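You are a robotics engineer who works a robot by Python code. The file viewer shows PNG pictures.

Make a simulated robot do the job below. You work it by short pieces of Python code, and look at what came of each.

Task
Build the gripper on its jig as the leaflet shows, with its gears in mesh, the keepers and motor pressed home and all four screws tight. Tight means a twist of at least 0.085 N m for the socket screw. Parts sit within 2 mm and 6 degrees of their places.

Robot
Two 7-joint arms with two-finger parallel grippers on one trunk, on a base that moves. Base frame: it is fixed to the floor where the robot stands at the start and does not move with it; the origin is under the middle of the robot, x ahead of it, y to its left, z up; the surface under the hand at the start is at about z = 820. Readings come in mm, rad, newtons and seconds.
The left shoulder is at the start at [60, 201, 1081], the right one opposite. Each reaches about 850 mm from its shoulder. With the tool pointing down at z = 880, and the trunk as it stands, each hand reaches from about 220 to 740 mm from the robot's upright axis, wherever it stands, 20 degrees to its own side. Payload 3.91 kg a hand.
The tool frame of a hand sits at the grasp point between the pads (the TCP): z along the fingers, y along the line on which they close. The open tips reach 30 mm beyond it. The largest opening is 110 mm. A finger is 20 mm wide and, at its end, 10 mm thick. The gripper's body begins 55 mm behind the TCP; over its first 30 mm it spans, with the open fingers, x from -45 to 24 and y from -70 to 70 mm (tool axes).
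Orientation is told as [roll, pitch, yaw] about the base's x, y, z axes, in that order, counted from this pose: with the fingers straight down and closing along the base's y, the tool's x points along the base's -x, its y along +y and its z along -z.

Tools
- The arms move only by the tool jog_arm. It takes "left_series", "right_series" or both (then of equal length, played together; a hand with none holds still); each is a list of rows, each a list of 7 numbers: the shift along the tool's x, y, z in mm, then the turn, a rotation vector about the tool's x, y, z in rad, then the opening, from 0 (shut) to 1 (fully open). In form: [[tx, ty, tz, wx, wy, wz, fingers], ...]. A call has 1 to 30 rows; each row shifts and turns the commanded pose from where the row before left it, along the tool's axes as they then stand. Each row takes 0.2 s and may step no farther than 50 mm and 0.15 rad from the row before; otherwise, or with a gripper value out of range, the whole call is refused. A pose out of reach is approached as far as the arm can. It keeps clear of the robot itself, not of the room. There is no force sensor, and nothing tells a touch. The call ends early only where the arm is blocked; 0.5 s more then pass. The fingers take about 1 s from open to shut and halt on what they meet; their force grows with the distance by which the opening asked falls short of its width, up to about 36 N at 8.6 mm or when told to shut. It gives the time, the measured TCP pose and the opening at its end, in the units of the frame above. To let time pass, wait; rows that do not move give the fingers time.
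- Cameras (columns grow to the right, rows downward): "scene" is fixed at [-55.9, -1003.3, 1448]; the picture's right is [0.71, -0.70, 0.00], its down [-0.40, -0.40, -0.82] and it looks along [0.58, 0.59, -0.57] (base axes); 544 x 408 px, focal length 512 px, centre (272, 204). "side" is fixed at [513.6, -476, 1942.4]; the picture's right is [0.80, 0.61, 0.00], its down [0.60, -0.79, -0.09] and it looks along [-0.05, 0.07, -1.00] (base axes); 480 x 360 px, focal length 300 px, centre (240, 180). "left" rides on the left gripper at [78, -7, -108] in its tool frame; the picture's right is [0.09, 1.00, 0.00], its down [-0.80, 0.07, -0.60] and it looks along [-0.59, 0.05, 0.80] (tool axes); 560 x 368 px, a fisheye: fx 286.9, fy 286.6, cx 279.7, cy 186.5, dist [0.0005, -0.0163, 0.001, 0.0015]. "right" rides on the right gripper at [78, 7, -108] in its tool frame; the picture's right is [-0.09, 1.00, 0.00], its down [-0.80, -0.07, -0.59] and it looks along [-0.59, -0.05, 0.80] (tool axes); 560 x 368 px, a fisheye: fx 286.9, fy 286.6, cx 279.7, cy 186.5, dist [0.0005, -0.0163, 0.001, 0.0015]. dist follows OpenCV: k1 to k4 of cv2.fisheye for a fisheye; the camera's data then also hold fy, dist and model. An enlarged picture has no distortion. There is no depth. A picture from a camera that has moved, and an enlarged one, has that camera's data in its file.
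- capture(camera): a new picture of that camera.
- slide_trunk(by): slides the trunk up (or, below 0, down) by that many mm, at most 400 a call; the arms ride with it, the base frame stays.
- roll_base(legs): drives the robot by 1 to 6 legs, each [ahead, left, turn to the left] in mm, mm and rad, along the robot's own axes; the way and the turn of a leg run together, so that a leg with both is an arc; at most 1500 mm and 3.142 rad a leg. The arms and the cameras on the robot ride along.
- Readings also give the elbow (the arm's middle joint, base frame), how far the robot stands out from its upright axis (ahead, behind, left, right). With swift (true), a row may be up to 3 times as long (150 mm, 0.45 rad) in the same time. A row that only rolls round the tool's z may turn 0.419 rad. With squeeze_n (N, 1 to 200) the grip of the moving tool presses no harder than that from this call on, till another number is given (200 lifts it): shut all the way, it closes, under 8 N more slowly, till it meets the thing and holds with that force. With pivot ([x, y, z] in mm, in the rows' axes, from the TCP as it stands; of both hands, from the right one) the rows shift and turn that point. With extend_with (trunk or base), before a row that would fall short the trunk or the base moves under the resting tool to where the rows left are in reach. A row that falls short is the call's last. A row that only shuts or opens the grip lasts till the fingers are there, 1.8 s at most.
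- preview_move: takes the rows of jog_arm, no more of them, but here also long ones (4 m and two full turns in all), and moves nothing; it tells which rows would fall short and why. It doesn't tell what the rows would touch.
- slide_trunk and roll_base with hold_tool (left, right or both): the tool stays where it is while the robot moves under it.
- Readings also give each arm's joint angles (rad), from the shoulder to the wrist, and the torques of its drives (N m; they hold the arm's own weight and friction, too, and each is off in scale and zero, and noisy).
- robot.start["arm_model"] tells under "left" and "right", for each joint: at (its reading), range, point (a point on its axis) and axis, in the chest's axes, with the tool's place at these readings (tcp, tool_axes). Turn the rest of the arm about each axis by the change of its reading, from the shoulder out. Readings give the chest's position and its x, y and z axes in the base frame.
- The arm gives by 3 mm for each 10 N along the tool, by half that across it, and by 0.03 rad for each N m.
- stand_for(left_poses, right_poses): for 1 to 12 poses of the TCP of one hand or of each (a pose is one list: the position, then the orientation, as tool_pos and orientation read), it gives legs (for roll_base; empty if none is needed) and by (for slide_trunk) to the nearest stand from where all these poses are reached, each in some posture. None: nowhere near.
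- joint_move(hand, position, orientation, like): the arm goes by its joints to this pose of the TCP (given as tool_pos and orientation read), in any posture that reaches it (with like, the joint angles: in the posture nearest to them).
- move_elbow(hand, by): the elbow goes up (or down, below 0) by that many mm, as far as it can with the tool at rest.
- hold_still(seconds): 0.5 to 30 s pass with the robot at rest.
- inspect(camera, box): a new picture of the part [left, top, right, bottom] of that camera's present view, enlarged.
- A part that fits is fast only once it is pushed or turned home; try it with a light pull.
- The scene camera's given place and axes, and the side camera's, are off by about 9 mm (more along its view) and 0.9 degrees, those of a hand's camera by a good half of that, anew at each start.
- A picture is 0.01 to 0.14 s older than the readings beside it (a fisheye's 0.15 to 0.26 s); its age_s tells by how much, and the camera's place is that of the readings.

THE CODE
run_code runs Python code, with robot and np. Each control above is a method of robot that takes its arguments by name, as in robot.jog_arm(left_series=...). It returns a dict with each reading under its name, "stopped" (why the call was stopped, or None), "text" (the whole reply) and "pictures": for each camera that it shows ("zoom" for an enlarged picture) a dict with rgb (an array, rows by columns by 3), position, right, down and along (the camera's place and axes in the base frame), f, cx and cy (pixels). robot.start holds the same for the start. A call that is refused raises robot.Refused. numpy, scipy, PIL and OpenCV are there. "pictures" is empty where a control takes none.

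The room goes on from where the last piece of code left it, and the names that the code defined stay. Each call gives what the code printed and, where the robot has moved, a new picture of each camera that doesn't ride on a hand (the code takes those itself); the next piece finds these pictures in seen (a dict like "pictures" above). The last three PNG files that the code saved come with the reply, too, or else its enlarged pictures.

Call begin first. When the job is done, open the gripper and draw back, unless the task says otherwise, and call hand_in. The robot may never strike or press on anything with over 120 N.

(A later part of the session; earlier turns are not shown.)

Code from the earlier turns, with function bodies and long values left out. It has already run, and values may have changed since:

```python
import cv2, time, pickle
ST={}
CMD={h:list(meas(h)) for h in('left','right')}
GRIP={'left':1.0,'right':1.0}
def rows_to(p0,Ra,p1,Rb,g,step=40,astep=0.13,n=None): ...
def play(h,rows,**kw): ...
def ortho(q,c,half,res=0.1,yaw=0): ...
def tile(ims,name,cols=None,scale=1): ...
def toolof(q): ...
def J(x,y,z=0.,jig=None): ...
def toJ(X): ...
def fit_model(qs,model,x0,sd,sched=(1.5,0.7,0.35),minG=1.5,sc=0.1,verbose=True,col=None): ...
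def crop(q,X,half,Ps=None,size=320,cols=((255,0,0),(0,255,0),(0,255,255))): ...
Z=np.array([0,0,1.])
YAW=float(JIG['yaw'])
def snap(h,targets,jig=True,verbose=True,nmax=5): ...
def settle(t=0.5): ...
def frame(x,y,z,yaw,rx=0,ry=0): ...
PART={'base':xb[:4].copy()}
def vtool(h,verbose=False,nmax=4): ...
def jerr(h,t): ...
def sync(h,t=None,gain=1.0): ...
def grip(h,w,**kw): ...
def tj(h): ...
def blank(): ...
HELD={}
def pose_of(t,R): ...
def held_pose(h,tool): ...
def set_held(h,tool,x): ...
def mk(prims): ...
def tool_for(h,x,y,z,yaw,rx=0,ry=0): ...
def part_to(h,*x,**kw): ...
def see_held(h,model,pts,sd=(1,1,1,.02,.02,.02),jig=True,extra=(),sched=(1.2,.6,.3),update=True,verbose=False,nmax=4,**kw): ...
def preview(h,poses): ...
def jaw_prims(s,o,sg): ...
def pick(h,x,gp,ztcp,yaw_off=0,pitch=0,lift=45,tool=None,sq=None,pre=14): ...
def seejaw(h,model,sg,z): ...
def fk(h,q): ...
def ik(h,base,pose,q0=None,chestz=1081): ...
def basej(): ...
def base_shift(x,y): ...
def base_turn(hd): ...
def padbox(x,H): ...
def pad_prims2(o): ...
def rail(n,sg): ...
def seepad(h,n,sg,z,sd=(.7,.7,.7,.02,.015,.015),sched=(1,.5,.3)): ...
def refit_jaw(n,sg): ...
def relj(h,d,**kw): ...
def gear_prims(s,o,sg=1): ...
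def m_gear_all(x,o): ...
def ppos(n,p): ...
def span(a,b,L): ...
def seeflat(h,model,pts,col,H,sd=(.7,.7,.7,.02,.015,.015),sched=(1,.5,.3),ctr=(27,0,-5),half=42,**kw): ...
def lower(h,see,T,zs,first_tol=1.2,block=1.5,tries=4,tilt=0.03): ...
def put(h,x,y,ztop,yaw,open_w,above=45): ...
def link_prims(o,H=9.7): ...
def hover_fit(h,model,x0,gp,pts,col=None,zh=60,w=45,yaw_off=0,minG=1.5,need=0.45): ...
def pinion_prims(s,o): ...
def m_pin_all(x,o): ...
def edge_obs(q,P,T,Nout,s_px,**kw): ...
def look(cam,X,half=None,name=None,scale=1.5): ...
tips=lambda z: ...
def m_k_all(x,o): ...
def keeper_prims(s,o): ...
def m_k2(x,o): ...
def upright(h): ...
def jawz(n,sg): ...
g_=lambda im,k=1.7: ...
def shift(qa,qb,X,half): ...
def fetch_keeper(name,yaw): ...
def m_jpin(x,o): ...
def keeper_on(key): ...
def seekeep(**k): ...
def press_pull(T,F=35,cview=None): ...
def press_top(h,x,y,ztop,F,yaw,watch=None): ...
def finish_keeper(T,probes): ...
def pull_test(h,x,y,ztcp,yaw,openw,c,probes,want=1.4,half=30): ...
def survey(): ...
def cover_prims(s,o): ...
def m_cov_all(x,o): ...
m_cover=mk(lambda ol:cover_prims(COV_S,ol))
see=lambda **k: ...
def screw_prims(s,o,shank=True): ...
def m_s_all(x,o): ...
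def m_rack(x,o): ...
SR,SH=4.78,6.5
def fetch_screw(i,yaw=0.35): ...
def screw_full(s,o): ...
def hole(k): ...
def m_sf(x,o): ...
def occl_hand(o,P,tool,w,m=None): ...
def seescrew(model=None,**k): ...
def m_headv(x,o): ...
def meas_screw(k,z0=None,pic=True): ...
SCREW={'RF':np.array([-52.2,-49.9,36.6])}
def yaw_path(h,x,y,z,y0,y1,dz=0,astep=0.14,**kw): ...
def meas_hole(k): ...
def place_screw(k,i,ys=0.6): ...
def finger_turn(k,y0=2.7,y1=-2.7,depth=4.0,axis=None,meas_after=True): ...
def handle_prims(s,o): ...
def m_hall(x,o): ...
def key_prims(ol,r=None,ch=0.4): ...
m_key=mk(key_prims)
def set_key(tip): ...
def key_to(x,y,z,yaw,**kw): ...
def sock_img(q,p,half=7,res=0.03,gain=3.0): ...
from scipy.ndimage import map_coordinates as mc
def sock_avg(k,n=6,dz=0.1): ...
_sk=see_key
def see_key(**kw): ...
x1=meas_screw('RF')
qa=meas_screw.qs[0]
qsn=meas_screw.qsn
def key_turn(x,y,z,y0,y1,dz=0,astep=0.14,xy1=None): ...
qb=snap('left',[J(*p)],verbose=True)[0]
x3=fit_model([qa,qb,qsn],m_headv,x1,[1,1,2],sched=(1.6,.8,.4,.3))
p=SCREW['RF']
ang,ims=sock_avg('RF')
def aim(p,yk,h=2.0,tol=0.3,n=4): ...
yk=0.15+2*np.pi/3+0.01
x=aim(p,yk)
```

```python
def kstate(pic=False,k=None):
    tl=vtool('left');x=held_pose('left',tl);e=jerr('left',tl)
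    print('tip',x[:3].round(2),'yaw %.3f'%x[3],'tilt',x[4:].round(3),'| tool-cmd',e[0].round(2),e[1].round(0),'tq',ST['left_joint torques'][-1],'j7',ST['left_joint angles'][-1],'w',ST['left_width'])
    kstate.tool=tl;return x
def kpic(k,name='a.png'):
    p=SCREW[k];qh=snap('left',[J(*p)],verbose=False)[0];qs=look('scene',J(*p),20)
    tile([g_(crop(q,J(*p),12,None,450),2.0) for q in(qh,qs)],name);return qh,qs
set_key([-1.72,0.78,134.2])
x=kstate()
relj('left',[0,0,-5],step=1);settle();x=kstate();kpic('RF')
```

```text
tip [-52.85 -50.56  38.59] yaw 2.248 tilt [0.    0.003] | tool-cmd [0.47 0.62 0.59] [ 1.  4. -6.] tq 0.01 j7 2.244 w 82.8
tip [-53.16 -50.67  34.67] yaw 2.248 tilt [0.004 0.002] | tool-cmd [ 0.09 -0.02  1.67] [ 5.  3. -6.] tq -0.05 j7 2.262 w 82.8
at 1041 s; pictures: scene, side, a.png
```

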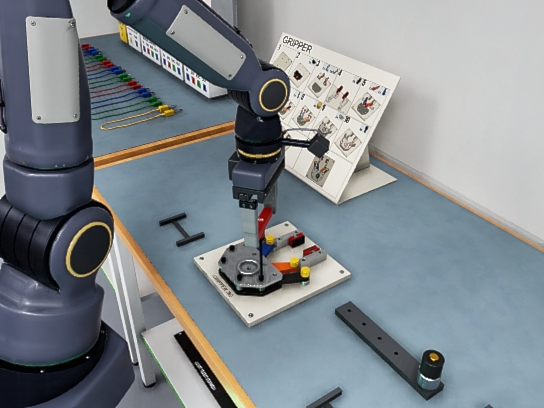

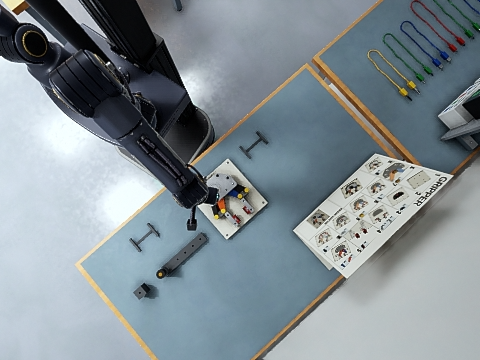

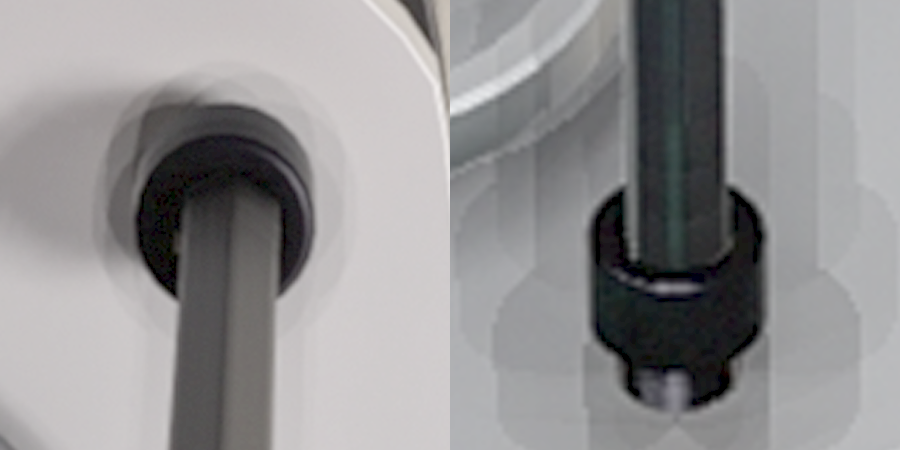

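```python
relj('left',[0,0,-2],step=0.7);settle();x=kstate()
key_turn(p[0],p[1],toJ(CMD['left'][0]+CMD['left'][1]@HELD['left'][0])[2],yk,yk-0.15,astep=0.05);settle();x=kstate();kpic('RF')
```

```text
tip [-53.17 -50.43  32.26] yaw 2.248 tilt [0.004 0.003] | tool-cmd [0.14 0.28 1.26] [ 4.  4. -6.] tq -0.05 j7 2.264 w 82.8
tip [-53.04 -50.36  32.13] yaw 2.102 tilt [-0.001 -0.005] | tool-cmd [-0.67  0.25  1.13] [-1. -5. -3.] tq 0.0 j7 2.107 w 82.8
at 1044 s; pictures: scene, side, a.png
```

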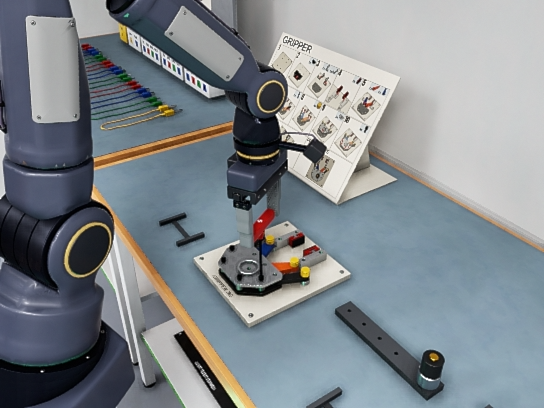

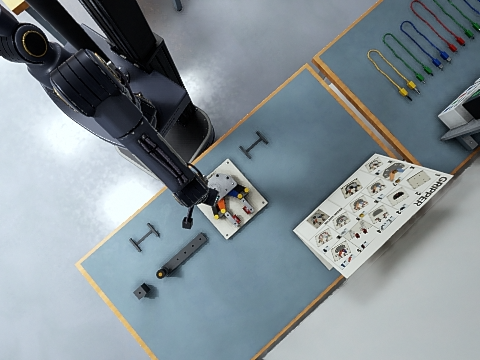

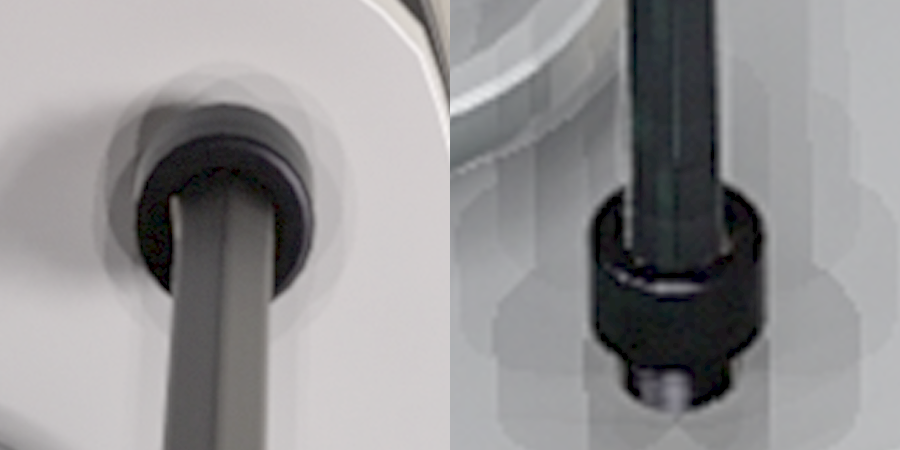

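```python
def kcmd(): return held_pose('left',CMD['left'])
def drive(k,y0,y1,seg=0.8,lim=0.2,verbose=True,astep=0.14):
    p=SCREW[k];y=y0;T=[]
    while y>y1+1e-6:
        d=min(seg,y-y1);z=kcmd()[2];key_turn(p[0],p[1],z,y,y-d,dz=-d/(2*np.pi),astep=astep);y-=d;p[2]-=d/(2*np.pi)
        t=ST['left_joint torques'][-1];T.append(t)
        if abs(t)>lim or ST['left_joint angles'][-1]<-2.85:break
    if verbose:print('drove to %.2f'%y,'tq',T,'j7',ST['left_joint angles'][-1])
    return y
y=drive('RF',yk-0.15,-2.7);settle();x=kstate();kpic('RF');print(SCREW['RF'])
```

```text
drove to -2.70 tq [0.02, -0.07, -0.01, 0.0, -0.01, -0.06, 0.0] j7 -2.513
tip [-53.25 -49.81  31.96] yaw -2.702 tilt [0.002 0.002] | tool-cmd [0.08 0.41 1.72] [ 2.  2. -2.] tq -0.01 j7 -2.513 w 82.8
[-53.    -50.45   35.435]
at 1055 s; pictures: scene, side, a.png
```

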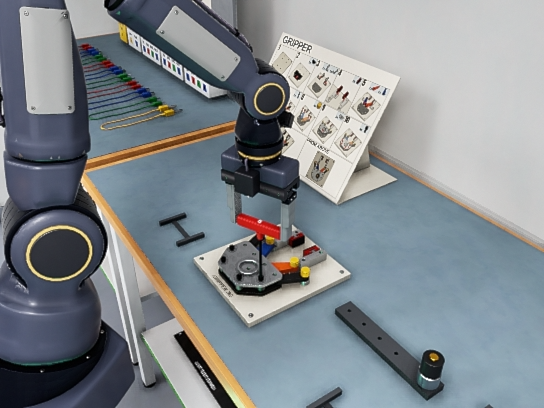

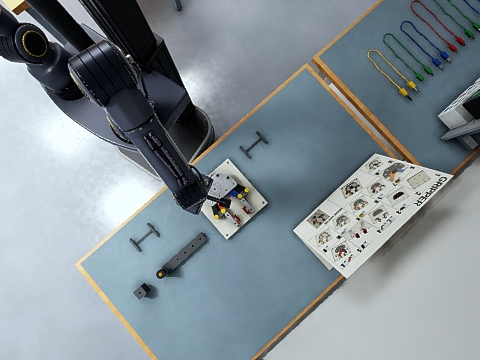

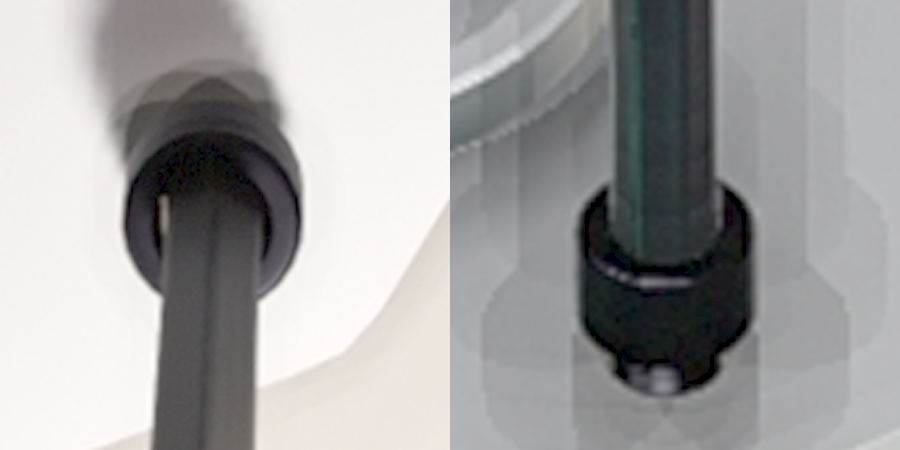

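```python
def kget():
    tl=vtool('left');kget.tool=tl;return held_pose('left',tl)
def key_out(k,y,back=0.08,h=5):
    p=SCREW[k];z=kcmd()[2]
    if back:key_turn(p[0],p[1],z,y,y+back)
    key_to(p[0],p[1],p[2]+h,y+back,step=2.5);return y+back
def key_in(k,yk,tol=0.35,verbose=False):
    p=SCREW[k];key_to(p[0],p[1],p[2]+2,yk,step=5);settle();x=kget();sync('left',kget.tool,0.4);log=[]
    for i in range(5):
        log.append(tuple((x[:2]-p[:2]).round(1)))
        if np.hypot(*(x[:2]-p[:2]))<tol:break
        relj('left',np.r_[(p[:2]-x[:2])*0.7,0]);settle();x=kget()
    relj('left',[0,0,p[2]-4.6-x[2]],step=1.2);settle();x=kget();log.append(round(p[2]-x[2],1))
    for dy in(-0.15,0.15,-0.3,0.3,-0.55):
        if x[2]<p[2]-2.6:break
        c=kcmd();d=np.clip(p[:2]-x[:2],-.6,.6);key_turn(c[0]+d[0],c[1]+d[1],c[2],yk,yk+dy,astep=0.08);key_turn(c[0]+d[0],c[1]+d[1],c[2],yk+dy,yk,astep=0.08);settle();x=kget();log.append(('wig',round(p[2]-x[2],1)))
    ok=x[2]<p[2]-2.6;print(k,'in' if ok else 'NOT IN',log,'tip',x[:3].round(2),'F~%.0f'%(jerr('left',kget.tool)[0][2]/0.3))
    return ok
def check_key():
    x=see_key();t,R=frame(*x);tl=see_key.tool;tip=tl[1].T@(t-tl[0]);return tip
y=key_out('RF',y);p=SCREW['RF'];yk=y+0.02+5*np.pi/3
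key_turn(p[0],p[1],p[2]+5,y,yk,dz=0);settle();print(ST['left_joint angles']);tip=check_key()
ok=key_in('RF',yk);kpic('RF')
```

```text
[1.937, -0.22, 0.604, 2.117, 0.052, 0.85, 2.583]
key [-53.236 -49.809  41.173   2.618   0.003  -0.002] in tool [ -1.78   0.73 134.46] [(70, 0.91), (75, 0.53)] tool-cmd [-0.36 -0.12  0.99] [ 5.1 -1.1 -8.2]
RF in [(np.float64(-0.8), np.float64(0.5)), (np.float64(-0.3), np.float64(-0.2)), np.float64(0.7), ('wig', np.float64(0.6)), ('wig', np.float64(4.1))] tip [-53.55 -49.7   31.3 ] F~6
at 1075 s; pictures: scene, side, a.png
```

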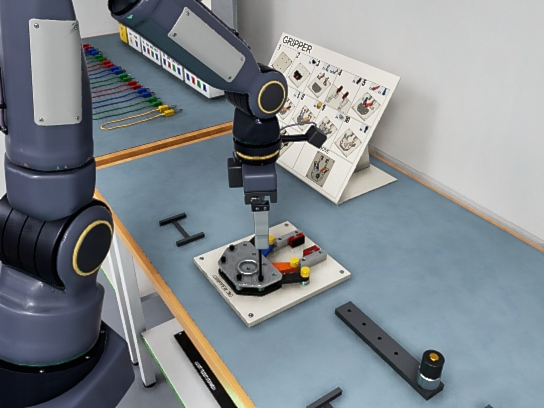

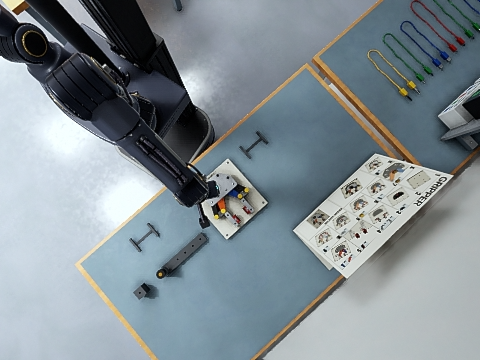

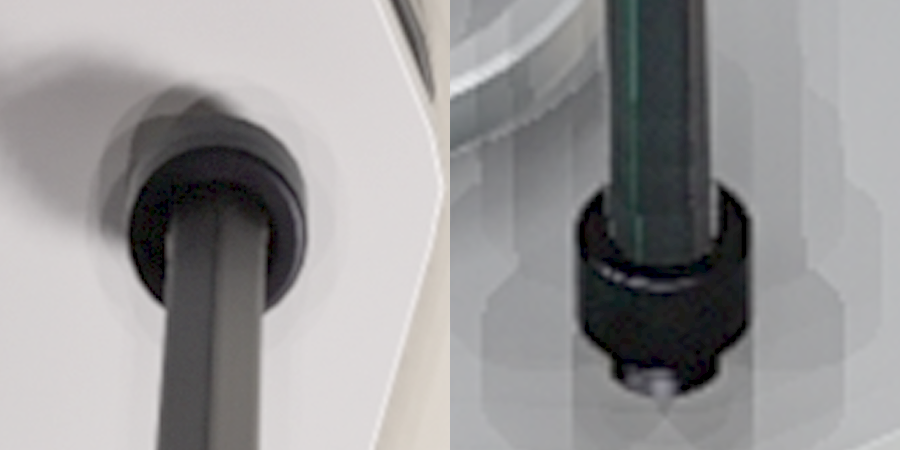

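```python
import time
YK={}
def again(k,y,n60=5,upd=True):
    p=SCREW[k];x=kget()
    if upd and x[2]<p[2]-2.6: p[:2]=0.5*p[:2]+0.5*x[:2]
    y=key_out(k,y);yk=y+0.06+n60*np.pi/3
    key_turn(p[0],p[1],p[2]+5,y,yk);return yk,key_in(k,yk)
t0=time.time()
y=drive('RF',yk,yk-5.36)
for i in range(1):
    yk,ok=again('RF',y);assert ok
    y=drive('RF',yk,yk-5.36)
settle();kstate();kpic('RF');print(SCREW['RF'],time.time()-t0)
```

```text
drove to -2.72 tq [0.05, -0.02, -0.02, 0.0, -0.07, -0.04, 0.03] j7 -2.545
RF in [(np.float64(-0.1), np.float64(-0.0)), np.float64(4.0)] tip [-53.65 -50.26  30.58] F~6
drove to -2.71 tq [-0.06, -0.02, 0.02, 0.02, 0.0, 0.02, 0.04] j7 -2.536
tip [-53.5  -50.52  29.85] yaw -2.710 tilt [ 0.002 -0.   ] | tool-cmd [ 0.47 -0.19  1.96] [ 2. -0. -2.] tq 0.01 j7 -2.529 w 82.8
[-53.999 -50.624  33.729] 213.3965368270874
at 1110 s; pictures: scene, side, a.png
```

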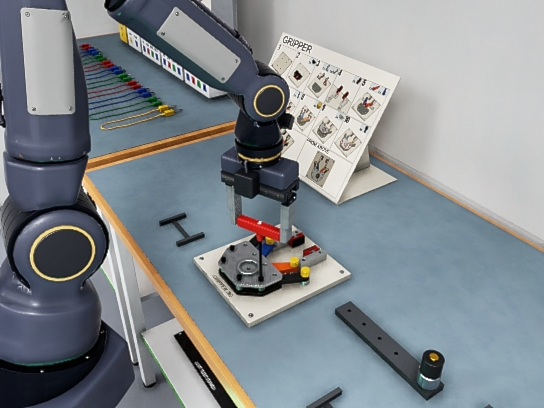

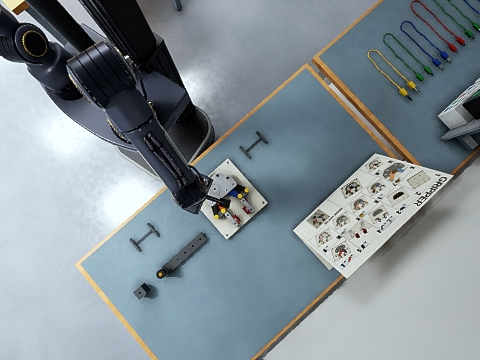

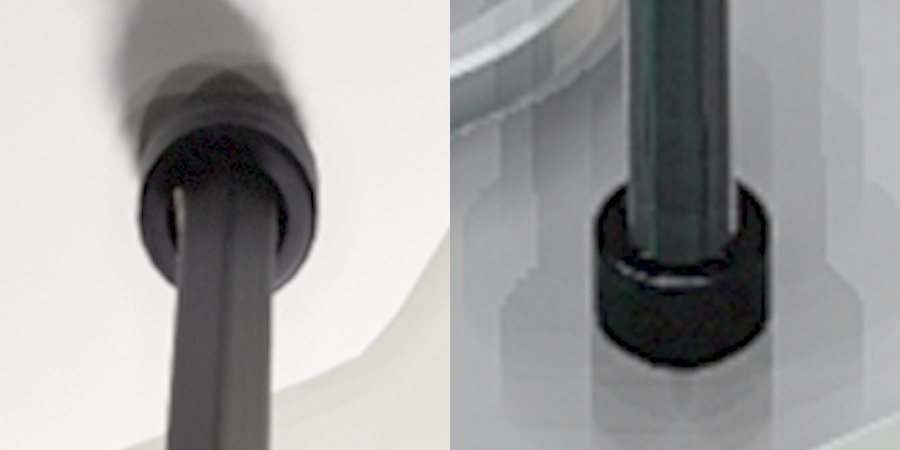

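```python
k='RF';p=SCREW[k];p[:2]=[-53.4,-50.5]
y=key_out(k,y,h=22);yk=y+0.06+5*np.pi/3
key_turn(p[0],p[1],p[2]+22,y,yk);settle();tip=check_key()
x=meas_screw(k)
qs=snap('left',[J(-60,-25,26),J(-45,10,26),J(-75,20,26),J(-35,-45,26)],verbose=True)
xc=fit_model(qs,m_cover,PART['cover'],[1,1,.05,.01,.002,.002],sched=(1.5,.7,.3));print(PART['cover'])
```

```text
key [-54.556 -50.53   57.677   2.65    0.002  -0.001] in tool [ -1.71   0.7  133.87] [(70, 0.93), (75, 0.69)] tool-cmd [-1.23 -0.54  1.62] [ 3.3 -0.3 -9.4]
RF head [-53.52 -50.45  33.8 ] [(50, 0.5), (52, 1.0)]
loc left shift [-0.408  0.409 -0.763] rot [ 0.103  0.663 -0.367] sides [39 87 86 66] screws 1 med 0.014 inl 0.97
fit [-59.177  -0.157  26.097  -0.011   0.002   0.002] sd [0.012 0.016 0.042 0.    0.001 0.001] | n,inl: [(186, 0.7), (213, 0.82), (162, 0.73), (125, 0.67)]
[-58.715  -0.69   26.049  -0.002   0.003  -0.003]
at 1123 s; pictures: scene, side, a.png
```

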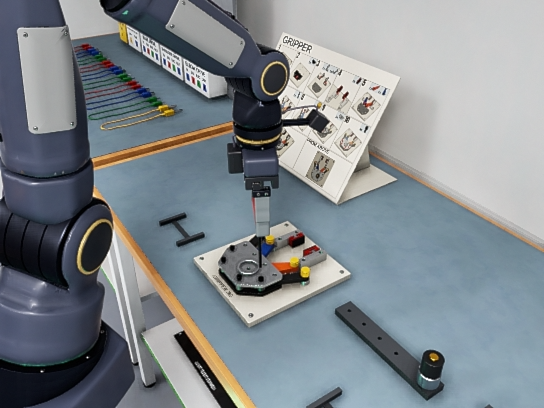

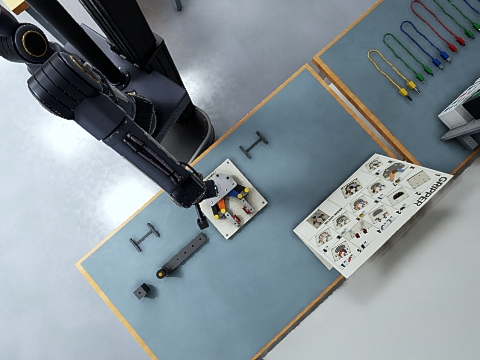

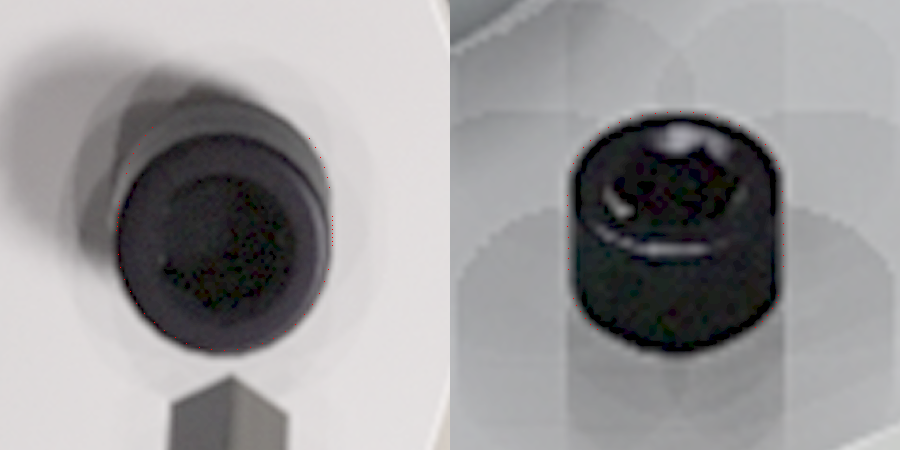

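```python
sync('left',toolof(qs[0]),0.8)
ok=key_in(k,yk);assert ok
y=drive(k,yk,yk-5.36,seg=0.28,lim=0.13);settle();kstate();kpic(k);print(SCREW[k],y)
```

```text
RF in [(np.float64(0.6), np.float64(-0.0)), (np.float64(0.8), np.float64(-0.0)), (np.float64(-0.2), np.float64(-0.2)), np.float64(4.2)] tip [-53.85 -50.41  29.64] F~5
drove to -2.69 tq [-0.02, 0.0, -0.04, 0.01, 0.0, -0.02, -0.04, -0.02, -0.02, -0.06, 0.0, 0.02, -0.03, 0.05, -0.02, -0.02, -0.04, 0.01, -0.05, 0.02] j7 -2.506
tip [-53.54 -50.57  29.01] yaw -2.685 tilt [ 0.002 -0.001] | tool-cmd [-0.19 -0.39  1.73] [ 2. -1.  7.] tq -0.01 j7 -2.508 w 82.8
[-53.518 -50.454  32.948] -2.6920367320510343
at 1146 s; pictures: scene, side, a.png
```

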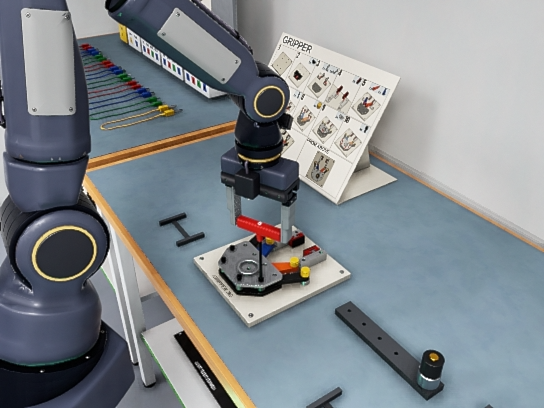

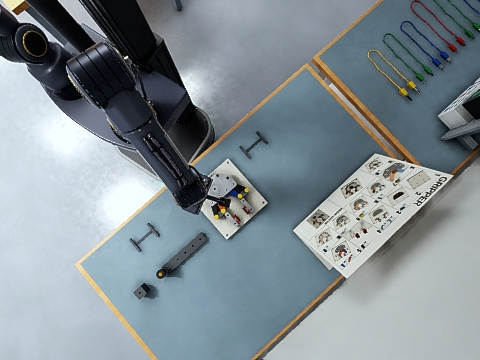

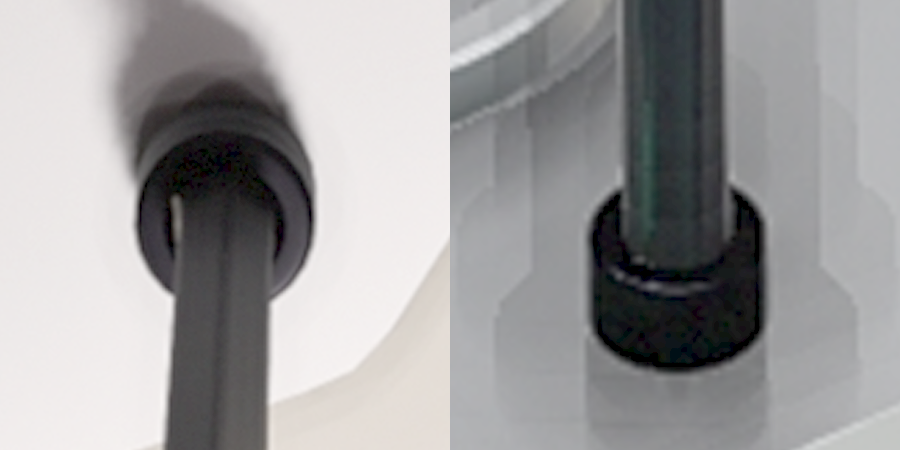

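```python
t0=time.time()
yk,ok=again(k,y,upd=False);assert ok
y=drive(k,yk,yk-5.36,seg=0.08,lim=0.12);settle();kstate();kpic(k);print(SCREW[k],y,time.time()-t0)
T=[]
for i in range(4):settle(0.5);T.append(ST['left_joint torques'][-1])
print(T)
```

```text
RF in [(np.float64(0.5), np.float64(-0.9)), (np.float64(0.4), np.float64(-0.9)), (np.float64(-0.3), np.float64(0.5)), (np.float64(0.1), np.float64(-0.1)), np.float64(4.1)] tip [-53.42 -50.37  28.87] F~3
drove to -2.68 tq [0.03, 0.0, -0.02, 0.03, 0.02, -0.03, 0.0, -0.04, 0.04, 0.02, 0.01, 0.01, -0.05, -0.05, 0.0, -0.06, -0.07, -0.03, -0.05, 0.0, -0.06, -0.03, -0.01, -0.01, 0.0, 0.01, 0.04, -0.03, -0.01, -0.03, -0.06, 0.0, -0.05, -0.03, 0.04, 0.02, -0.03, 0.0, -0.02, -0.01, -0.04, -0.04, -0.05, -0.04, -0.01, -0.02, -0.03, 0.0, -0.02, -0.02, 0.0, -0.01, 0.02, 0.0, -0.03, -0.03, 0.03, -0.03, -0.04, 0.02, -0.04, 0.0, -0.05, 0.0, -0.07, 0.01, 0.01] j7 -2.517
tip [-53.37 -50.62  28.24] yaw -2.674 tilt [-0.004  0.006] | tool-cmd [0.98 0.32 1.1 ] [-4.  6.  2.] tq -0.03 j7 -2.515 w 82.8
[-53.518 -50.454  32.095] -2.6760489760680457 310.5362358093262
[-0.03, -0.01, 0.01, 0.0]
at 1206 s; pictures: scene, side, a.png
```

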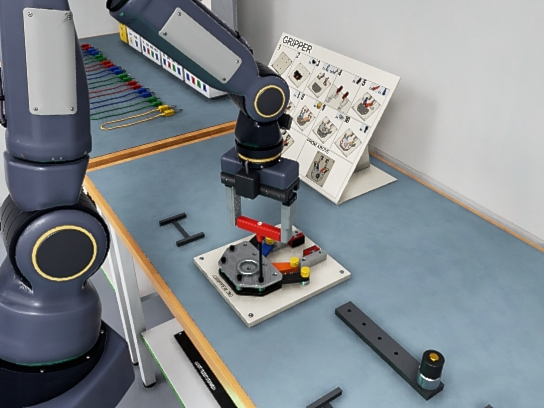

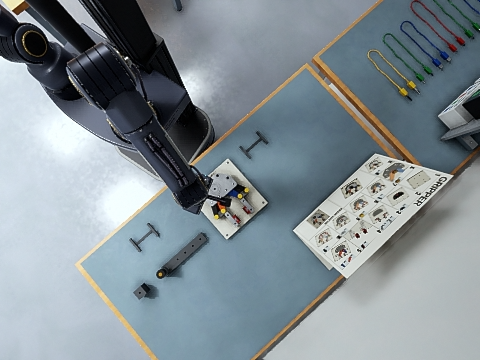

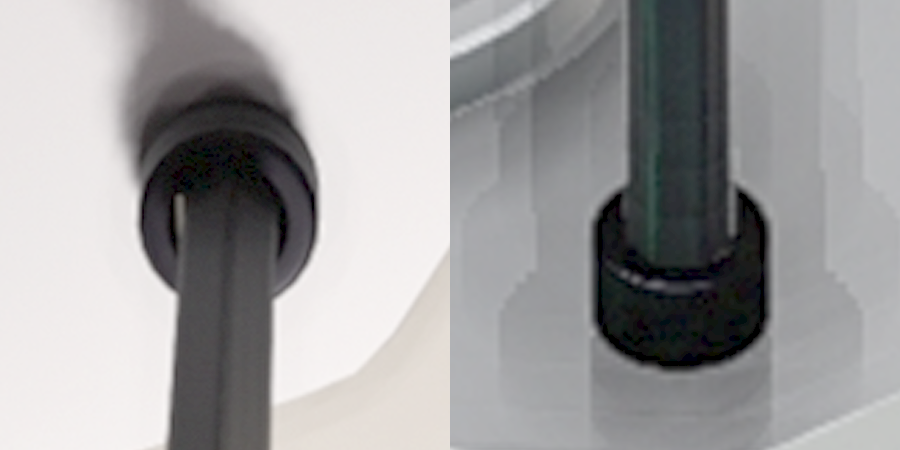

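```python
p=SCREW[k];y=key_out(k,y,h=22);yk=y+0.06+5*np.pi/3
key_turn(p[0],p[1],p[2]+22,y,yk);settle()
x=meas_screw(k);sync('left',toolof(meas_screw.qs[0]),0.6)
ok=key_in(k,yk);assert ok
y=drive(k,yk,yk-2.0,seg=0.1,lim=0.12);settle();kstate();print(SCREW[k],y)
```

```text
RF head [-53.23 -50.45  32.09] [(52, 0.5), (52, 1.0)]
RF in [(np.float64(-0.2), np.float64(0.0)), np.float64(4.2)] tip [-53.52 -50.5   27.87] F~2
drove to 1.20 tq [0.02, -0.05, -0.02, -0.04, -0.01, -0.05, -0.04, -0.07, -0.09, -0.03, -0.08, -0.04, -0.06, -0.07, -0.13] j7 1.239
tip [-53.55 -49.6   28.13] yaw 1.206 tilt [-0.003  0.   ] | tool-cmd [-0.26  1.23  0.97] [-3.  0.  6.] tq -0.11 j7 1.241 w 82.8
[-53.234 -50.453  31.856] 1.199938779914942
at 1231 s; pictures: scene, side, a.png
```

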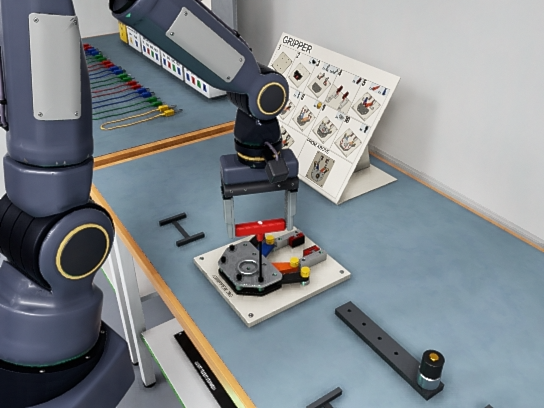

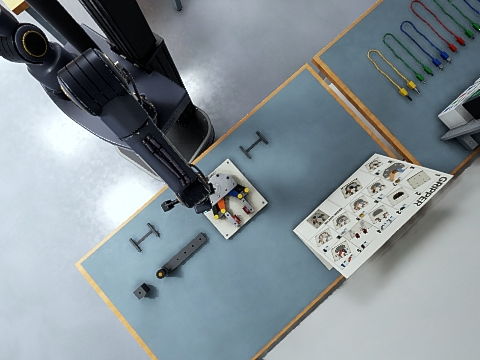

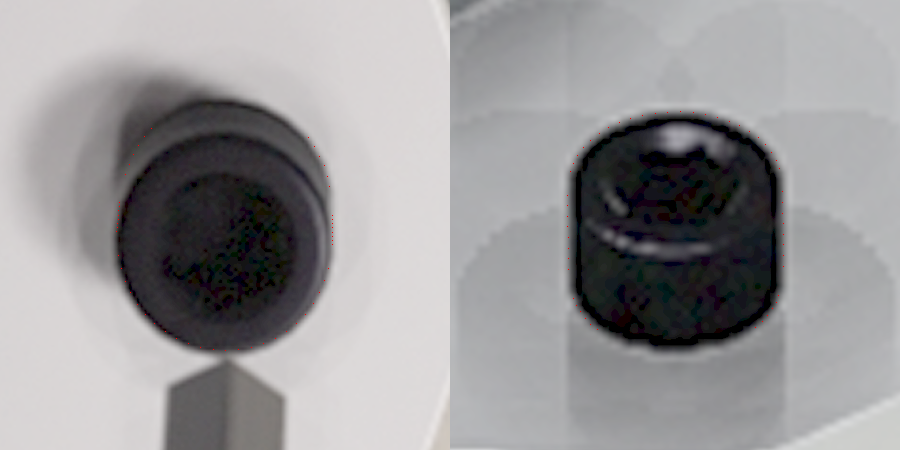

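```python
def tq(n=4):
    T=[ST['left_joint torques'][-1]]
    for i in range(n-1):settle(0.5);T.append(ST['left_joint torques'][-1])
    return np.mean(T)
print('now %.3f'%tq(6))
for i in range(8):
    y=drive(k,y,y-0.12,seg=0.12,lim=1,verbose=False);t=tq(4);print('yaw %.2f tq %.3f'%(y,t),'meas yaw',tj('left')[1][2],ST['left_width'])
    if t<-0.18:break
kstate();kpic(k)
```

```text
now -0.112
yaw 1.08 tq -0.175 meas yaw 1.085 82.8
yaw 0.96 tq -0.160 meas yaw 0.97 82.8
yaw 0.84 tq -0.170 meas yaw 0.851 82.8
yaw 0.72 tq -0.200 meas yaw 0.728 82.8
tip [-53.47 -49.51  28.04] yaw 0.730 tilt [-0.     0.001] | tool-cmd [-0.16  0.97  0.96] [-0.  1. 10.] tq -0.24 j7 0.782 w 82.8
at 1242 s; pictures: scene, side, a.png
```

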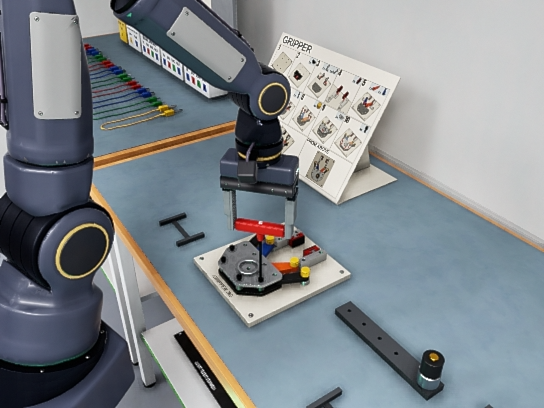

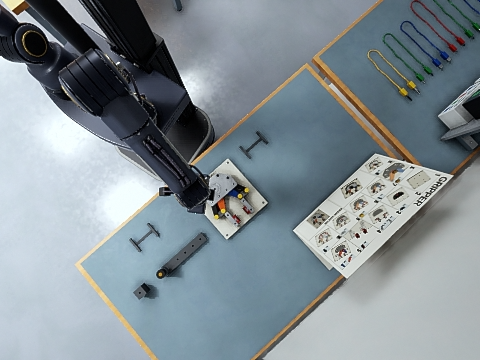

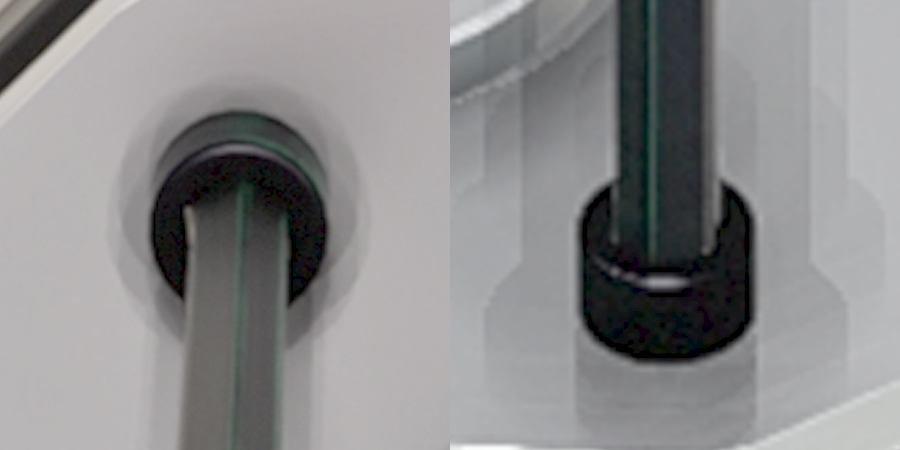

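```python
TIGHT={'RF':(y,-0.2)}
y=key_out(k,y,h=24);settle()
def goto_screw(k,yw=0.7):
    p=SCREW[k];c=kcmd();assert c[2]>50
    key_to(p[0],p[1],max(p[2]+24,56),yw,step=20);settle()
    x=meas_screw(k,pic=False);sync('left',toolof(meas_screw.qs[0]),0.6);qa=meas_screw.qs[0];qsn=meas_screw.qsn
    ang,ims=sock_avg(k,n=5);print('j7',ST['left_joint angles'][-1],'yaw',yw)
    tile(ims+[g_(crop(qq,J(*x)-3*Z,9,m_headv(x,qq['o'])[0],350),2.2) for qq in(qa,qsn)],'a.png',4)
    return ang
k='LB';SCREW[k][:2]=hole(k)[:2]+[0,0.5];ang=goto_screw(k);tip=check_key()
p=SCREW[k];print(preview('left',[(p[0],p[1],190,yy) for yy in(1.8,2.75,1.5,0,-1.5,-2.7)])[:400])
```

```text
LB head [-82.62  27.88  36.36] [(51, 0.73), (52, 1.0)]
LB corner angle 0.471 score 0.55 [-0.7 -0.3]
j7 0.346 yaw 0.7
key [-83.214  28.358  59.47    0.69   -0.004  -0.002] in tool [ -2.13   0.68 133.98] [(68, 0.93), (75, 0.85)] tool-cmd [-0.64  0.35 -0.45] [-1.8 -1.9  0.9]
every row is in reach
at 1248 s; pictures: scene, side, a.png
```

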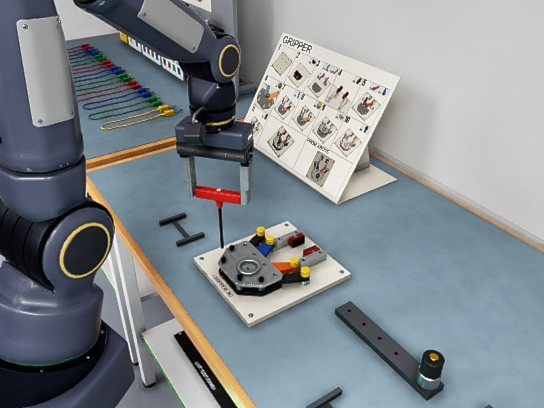

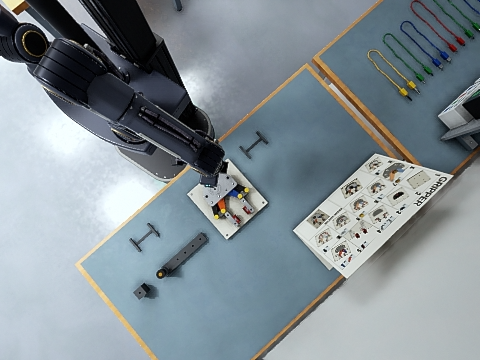

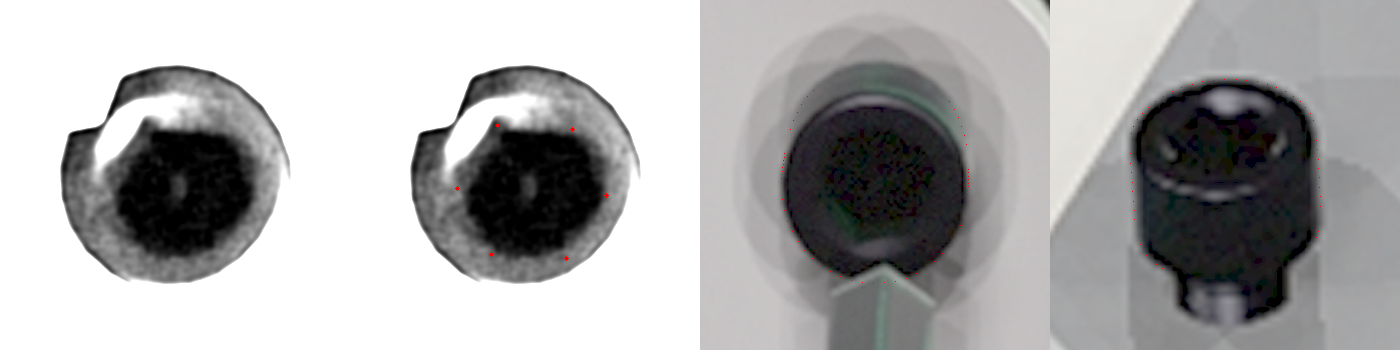

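```python
def first(k,yk,yend,yw=0.7):
    p=SCREW[k];key_turn(p[0],p[1],p[2]+8,yw,yk) if kcmd()[2]<p[2]+9 else key_turn(p[0],p[1],kcmd()[2],yw,yk,dz=p[2]+8-kcmd()[2])
    assert key_in(k,yk);return drive(k,yk,yend,seg=1.1,lim=0.13)
def more(k,y,yend,seg=1.1,lim=0.13,upd=False):
    yk,ok=again(k,y,upd=upd);assert ok;return drive(k,yk,yend,seg=seg,lim=lim)
t0=time.time()
y=first(k,0.46+2*np.pi/3,-2.45)
y=more(k,y,-2.45)
y=more(k,y,-2.45)
settle();kstate();kpic(k);print(SCREW[k],y,time.time()-t0)
```

```text
LB in [(np.float64(1.5), np.float64(0.5)), (np.float64(0.5), np.float64(0.7)), (np.float64(0.6), np.float64(0.7)), (np.float64(-0.6), np.float64(-0.3)), (np.float64(-0.5), np.float64(-0.2)), np.float64(4.2)] tip [-82.67  27.74  32.2 ] F~5
drove to -2.45 tq [0.0, 0.06, 0.01, 0.03, 0.04] j7 -2.585
LB in [(np.float64(0.1), np.float64(0.9)), (np.float64(0.5), np.float64(0.3)), (np.float64(0.5), np.float64(0.4)), (np.float64(-0.3), np.float64(-0.9)), (np.float64(-0.3), np.float64(-0.0)), np.float64(4.2)] tip [-82.82  28.37  31.36] F~5
drove to -2.45 tq [-0.07, -0.03, -0.09, 0.0, -0.03] j7 -2.55
LB in [(np.float64(1.3), np.float64(0.9)), (np.float64(-0.4), np.float64(-0.1)), (np.float64(-0.3), np.float64(-0.1)), np.float64(4.2)] tip [-82.78  28.09  30.54] F~5
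drove to -2.45 tq [0.02, -0.06, -0.02, 0.05, 0.0] j7 -2.524
tip [-82.82  27.95  29.66] yaw -2.455 tilt [0.003 0.004] | tool-cmd [ 0.33 -0.31  1.46] [ 3.  4. -5.] tq 0.01 j7 -2.522 w 82.8
[-82.622  27.876  33.852] -2.45 327.86570286750793
at 1322 s; pictures: scene, side, a.png
```

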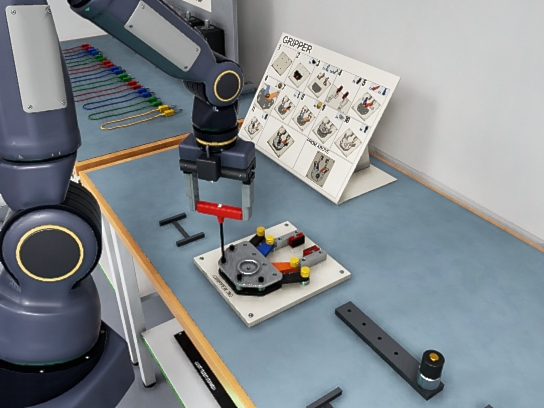

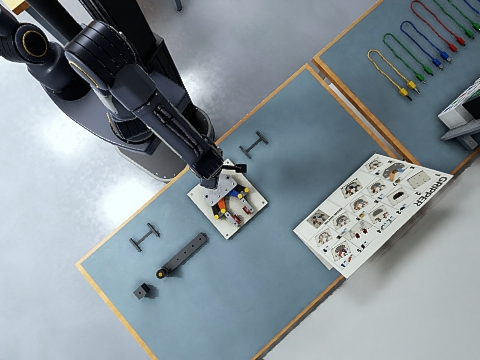

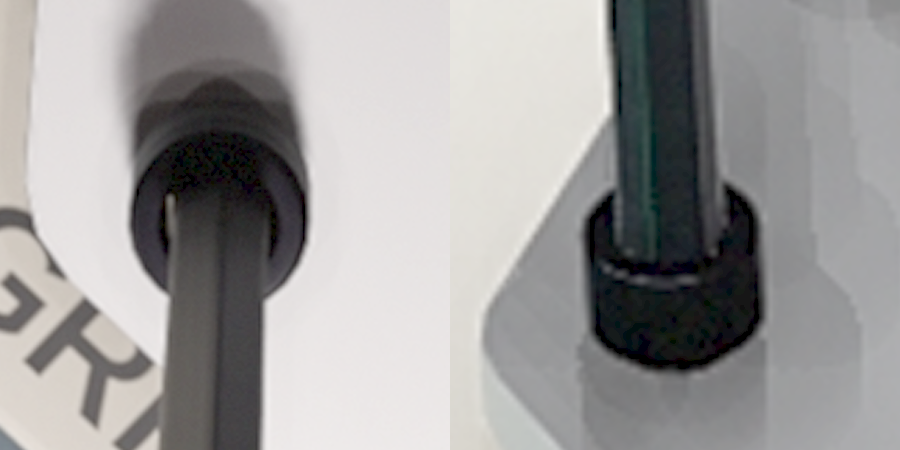

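```python
def finish(k,y,yend,goal=-0.19,maxstrokes=4):
    n=0
    while True:
        t=tq(4)
        if t<-0.05 or y>yend+0.05:
            print('  yaw %.2f tq %.3f z %.2f'%(y,t,SCREW[k][2]))
        if t<goal:break
        if y<yend+0.05:
            n+=1
            if n>maxstrokes:print('no seat yet');return y,False
            y,ok=again(k,y,upd=False);assert ok
            if t<-0.07: y=drive(k,y,y-0.25,seg=0.25,lim=1,verbose=False);continue
        if t>-0.06: y=drive(k,y,yend,seg=1.1 if SCREW[k][2]>33.4 else 0.45,lim=0.085)
        else: y=drive(k,y,max(yend,y-np.clip((t-goal+0.02)/0.15,0.12,0.4)),seg=0.4,lim=1,verbose=False)
    TIGHT[k]=(y,t);return y,True
t0=time.time()
y,ok=finish(k,y,-2.45);kstate();kpic(k);print(SCREW[k],y,ok,time.time()-t0)
```

```text
LB in [(np.float64(-0.1), np.float64(0.1)), np.float64(4.1)] tip [-83.    27.83  29.78] F~5
drove to 1.83 tq [-0.1] j7 1.478
  yaw 1.83 tq -0.018 z 33.68
drove to -2.45 tq [-0.05, -0.01, -0.01, 0.04] j7 -2.546
LB in [(np.float64(0.2), np.float64(0.3)), (np.float64(0.3), np.float64(0.3)), (np.float64(0.3), np.float64(0.3)), (np.float64(-0.0), np.float64(-0.4)), (np.float64(-0.1), np.float64(-0.3)), np.float64(3.7)] tip [-82.85  27.87  29.26] F~4
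drove to -2.45 tq [0.01, 0.02, -0.02, -0.01, -0.03, -0.02, -0.04, -0.03, 0.02, 0.01, -0.06, -0.03] j7 -2.543
LB in [(np.float64(0.3), np.float64(0.3)), (np.float64(0.6), np.float64(-0.1)), (np.float64(0.6), np.float64(-0.1)), (np.float64(0.0), np.float64(-0.0)), np.float64(4.1)] tip [-82.78  27.56  28.04] F~5
drove to 1.58 tq [0.01, -0.01, -0.14] j7 1.236
  yaw 1.58 tq -0.103 z 31.93
  yaw 1.18 tq -0.140 z 31.86
  yaw 0.78 tq -0.203 z 31.80
tip [-82.81  28.25  27.79] yaw 0.776 tilt [ 0.003 -0.003] | tool-cmd [-0.59 -0.07  1.58] [ 3. -3.  0.] tq -0.21 j7 0.492 w 82.8
[-82.622  27.876  31.798] 0.7759877559829883 True 395.6275517940521
at 1409 s; pictures: scene, side, a.png
```

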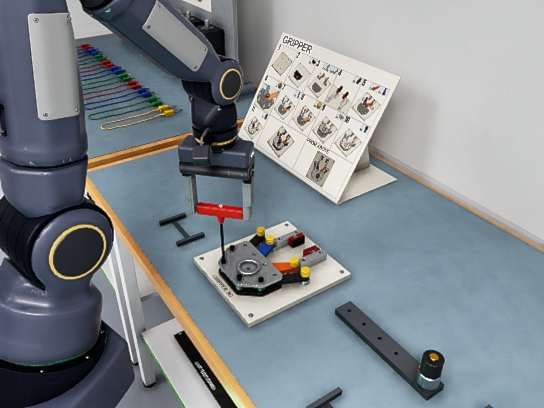

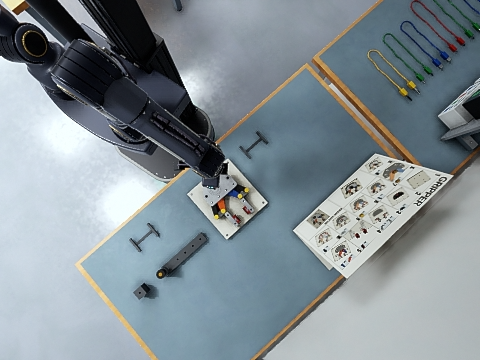

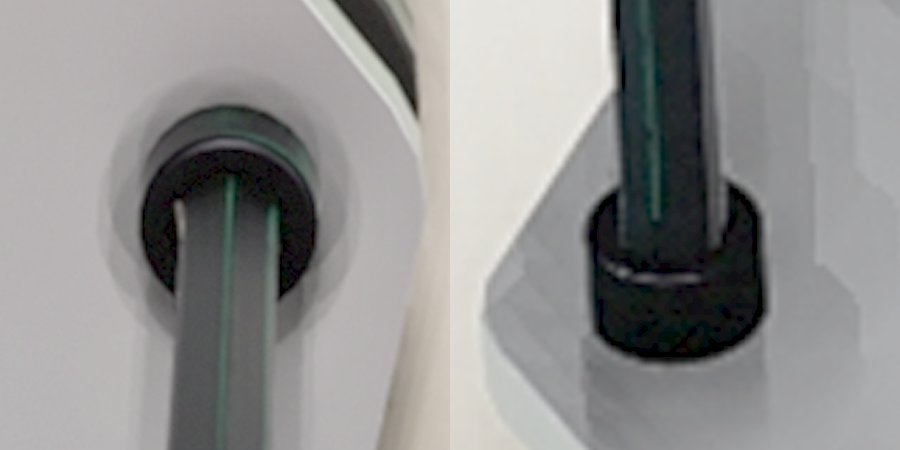

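```python
y=key_out(k,y,h=24);settle()
k='LF';SCREW[k][:2]=hole(k)[:2]+[0,0.5];ang=goto_screw(k);tip=check_key()
p=SCREW[k];print(preview('left',[(p[0],p[1],190,yy) for yy in(1.8,2.95,1.5,0,-1.5,-2.45)])[:400])
```

```text
LF head [-52.36  49.73  36.34] [(52, 0.79), (52, 1.0)]
LF corner angle 0.209 score 0.61 [-0.6 -0.2]
j7 0.353 yaw 0.7
key [-51.349  50.035  61.961   0.692   0.003  -0.002] in tool [ -1.89   0.64 133.66] [(70, 0.91), (75, 0.8)] tool-cmd [ 0.26 -0.06  0.48] [ 1.1 -1.1 -1.6]
every row is in reach
at 1414 s; pictures: scene, side, a.png
```

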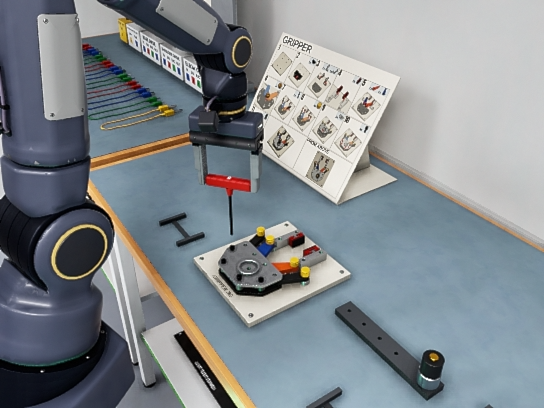

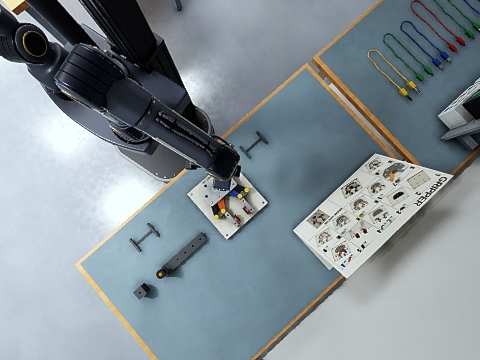

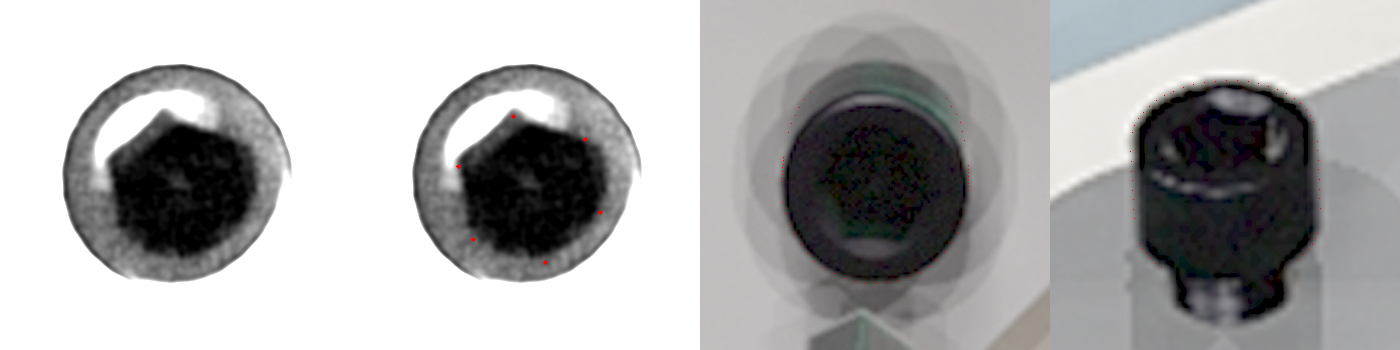

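```python
t0=time.time()
y=first(k,0.2+2*np.pi/3,-2.45)
y=more(k,y,-2.45)
y=more(k,y,-2.45)
settle();kstate();kpic(k);print(SCREW[k],y,time.time()-t0)
```

```text
LF in [(np.float64(0.8), np.float64(0.4)), (np.float64(-0.5), np.float64(1.1)), (np.float64(-0.1), np.float64(0.7)), (np.float64(-0.2), np.float64(-0.6)), (np.float64(-0.2), np.float64(-0.6)), np.float64(4.3)] tip [-52.65  49.81  32.06] F~5
drove to -2.45 tq [0.01, -0.03, 0.02, 0.06, -0.03] j7 -2.737
LF in [(np.float64(-0.4), np.float64(0.8)), (np.float64(0.3), np.float64(-0.5)), (np.float64(-0.2), np.float64(-0.3)), (np.float64(-0.2), np.float64(-0.3)), np.float64(4.2)] tip [-52.61  49.46  31.34] F~1
drove to -2.45 tq [-0.01, -0.02, 0.02, -0.03, -0.05] j7 -2.752
LF in [(np.float64(0.6), np.float64(0.0)), (np.float64(-0.3), np.float64(-0.1)), np.float64(4.3)] tip [-52.47  49.54  30.45] F~4
drove to -2.45 tq [0.02, -0.01, -0.04, 0.0, 0.03] j7 -2.758
tip [-52.44  49.26  30.04] yaw -2.454 tilt [-0.002  0.005] | tool-cmd [ 0.54 -0.25  1.57] [-2.  5. -4.] tq -0.06 j7 -2.754 w 82.8
[-52.365  49.733  33.869] -2.45 313.2555339336395
at 1486 s; pictures: scene, side, a.png
```

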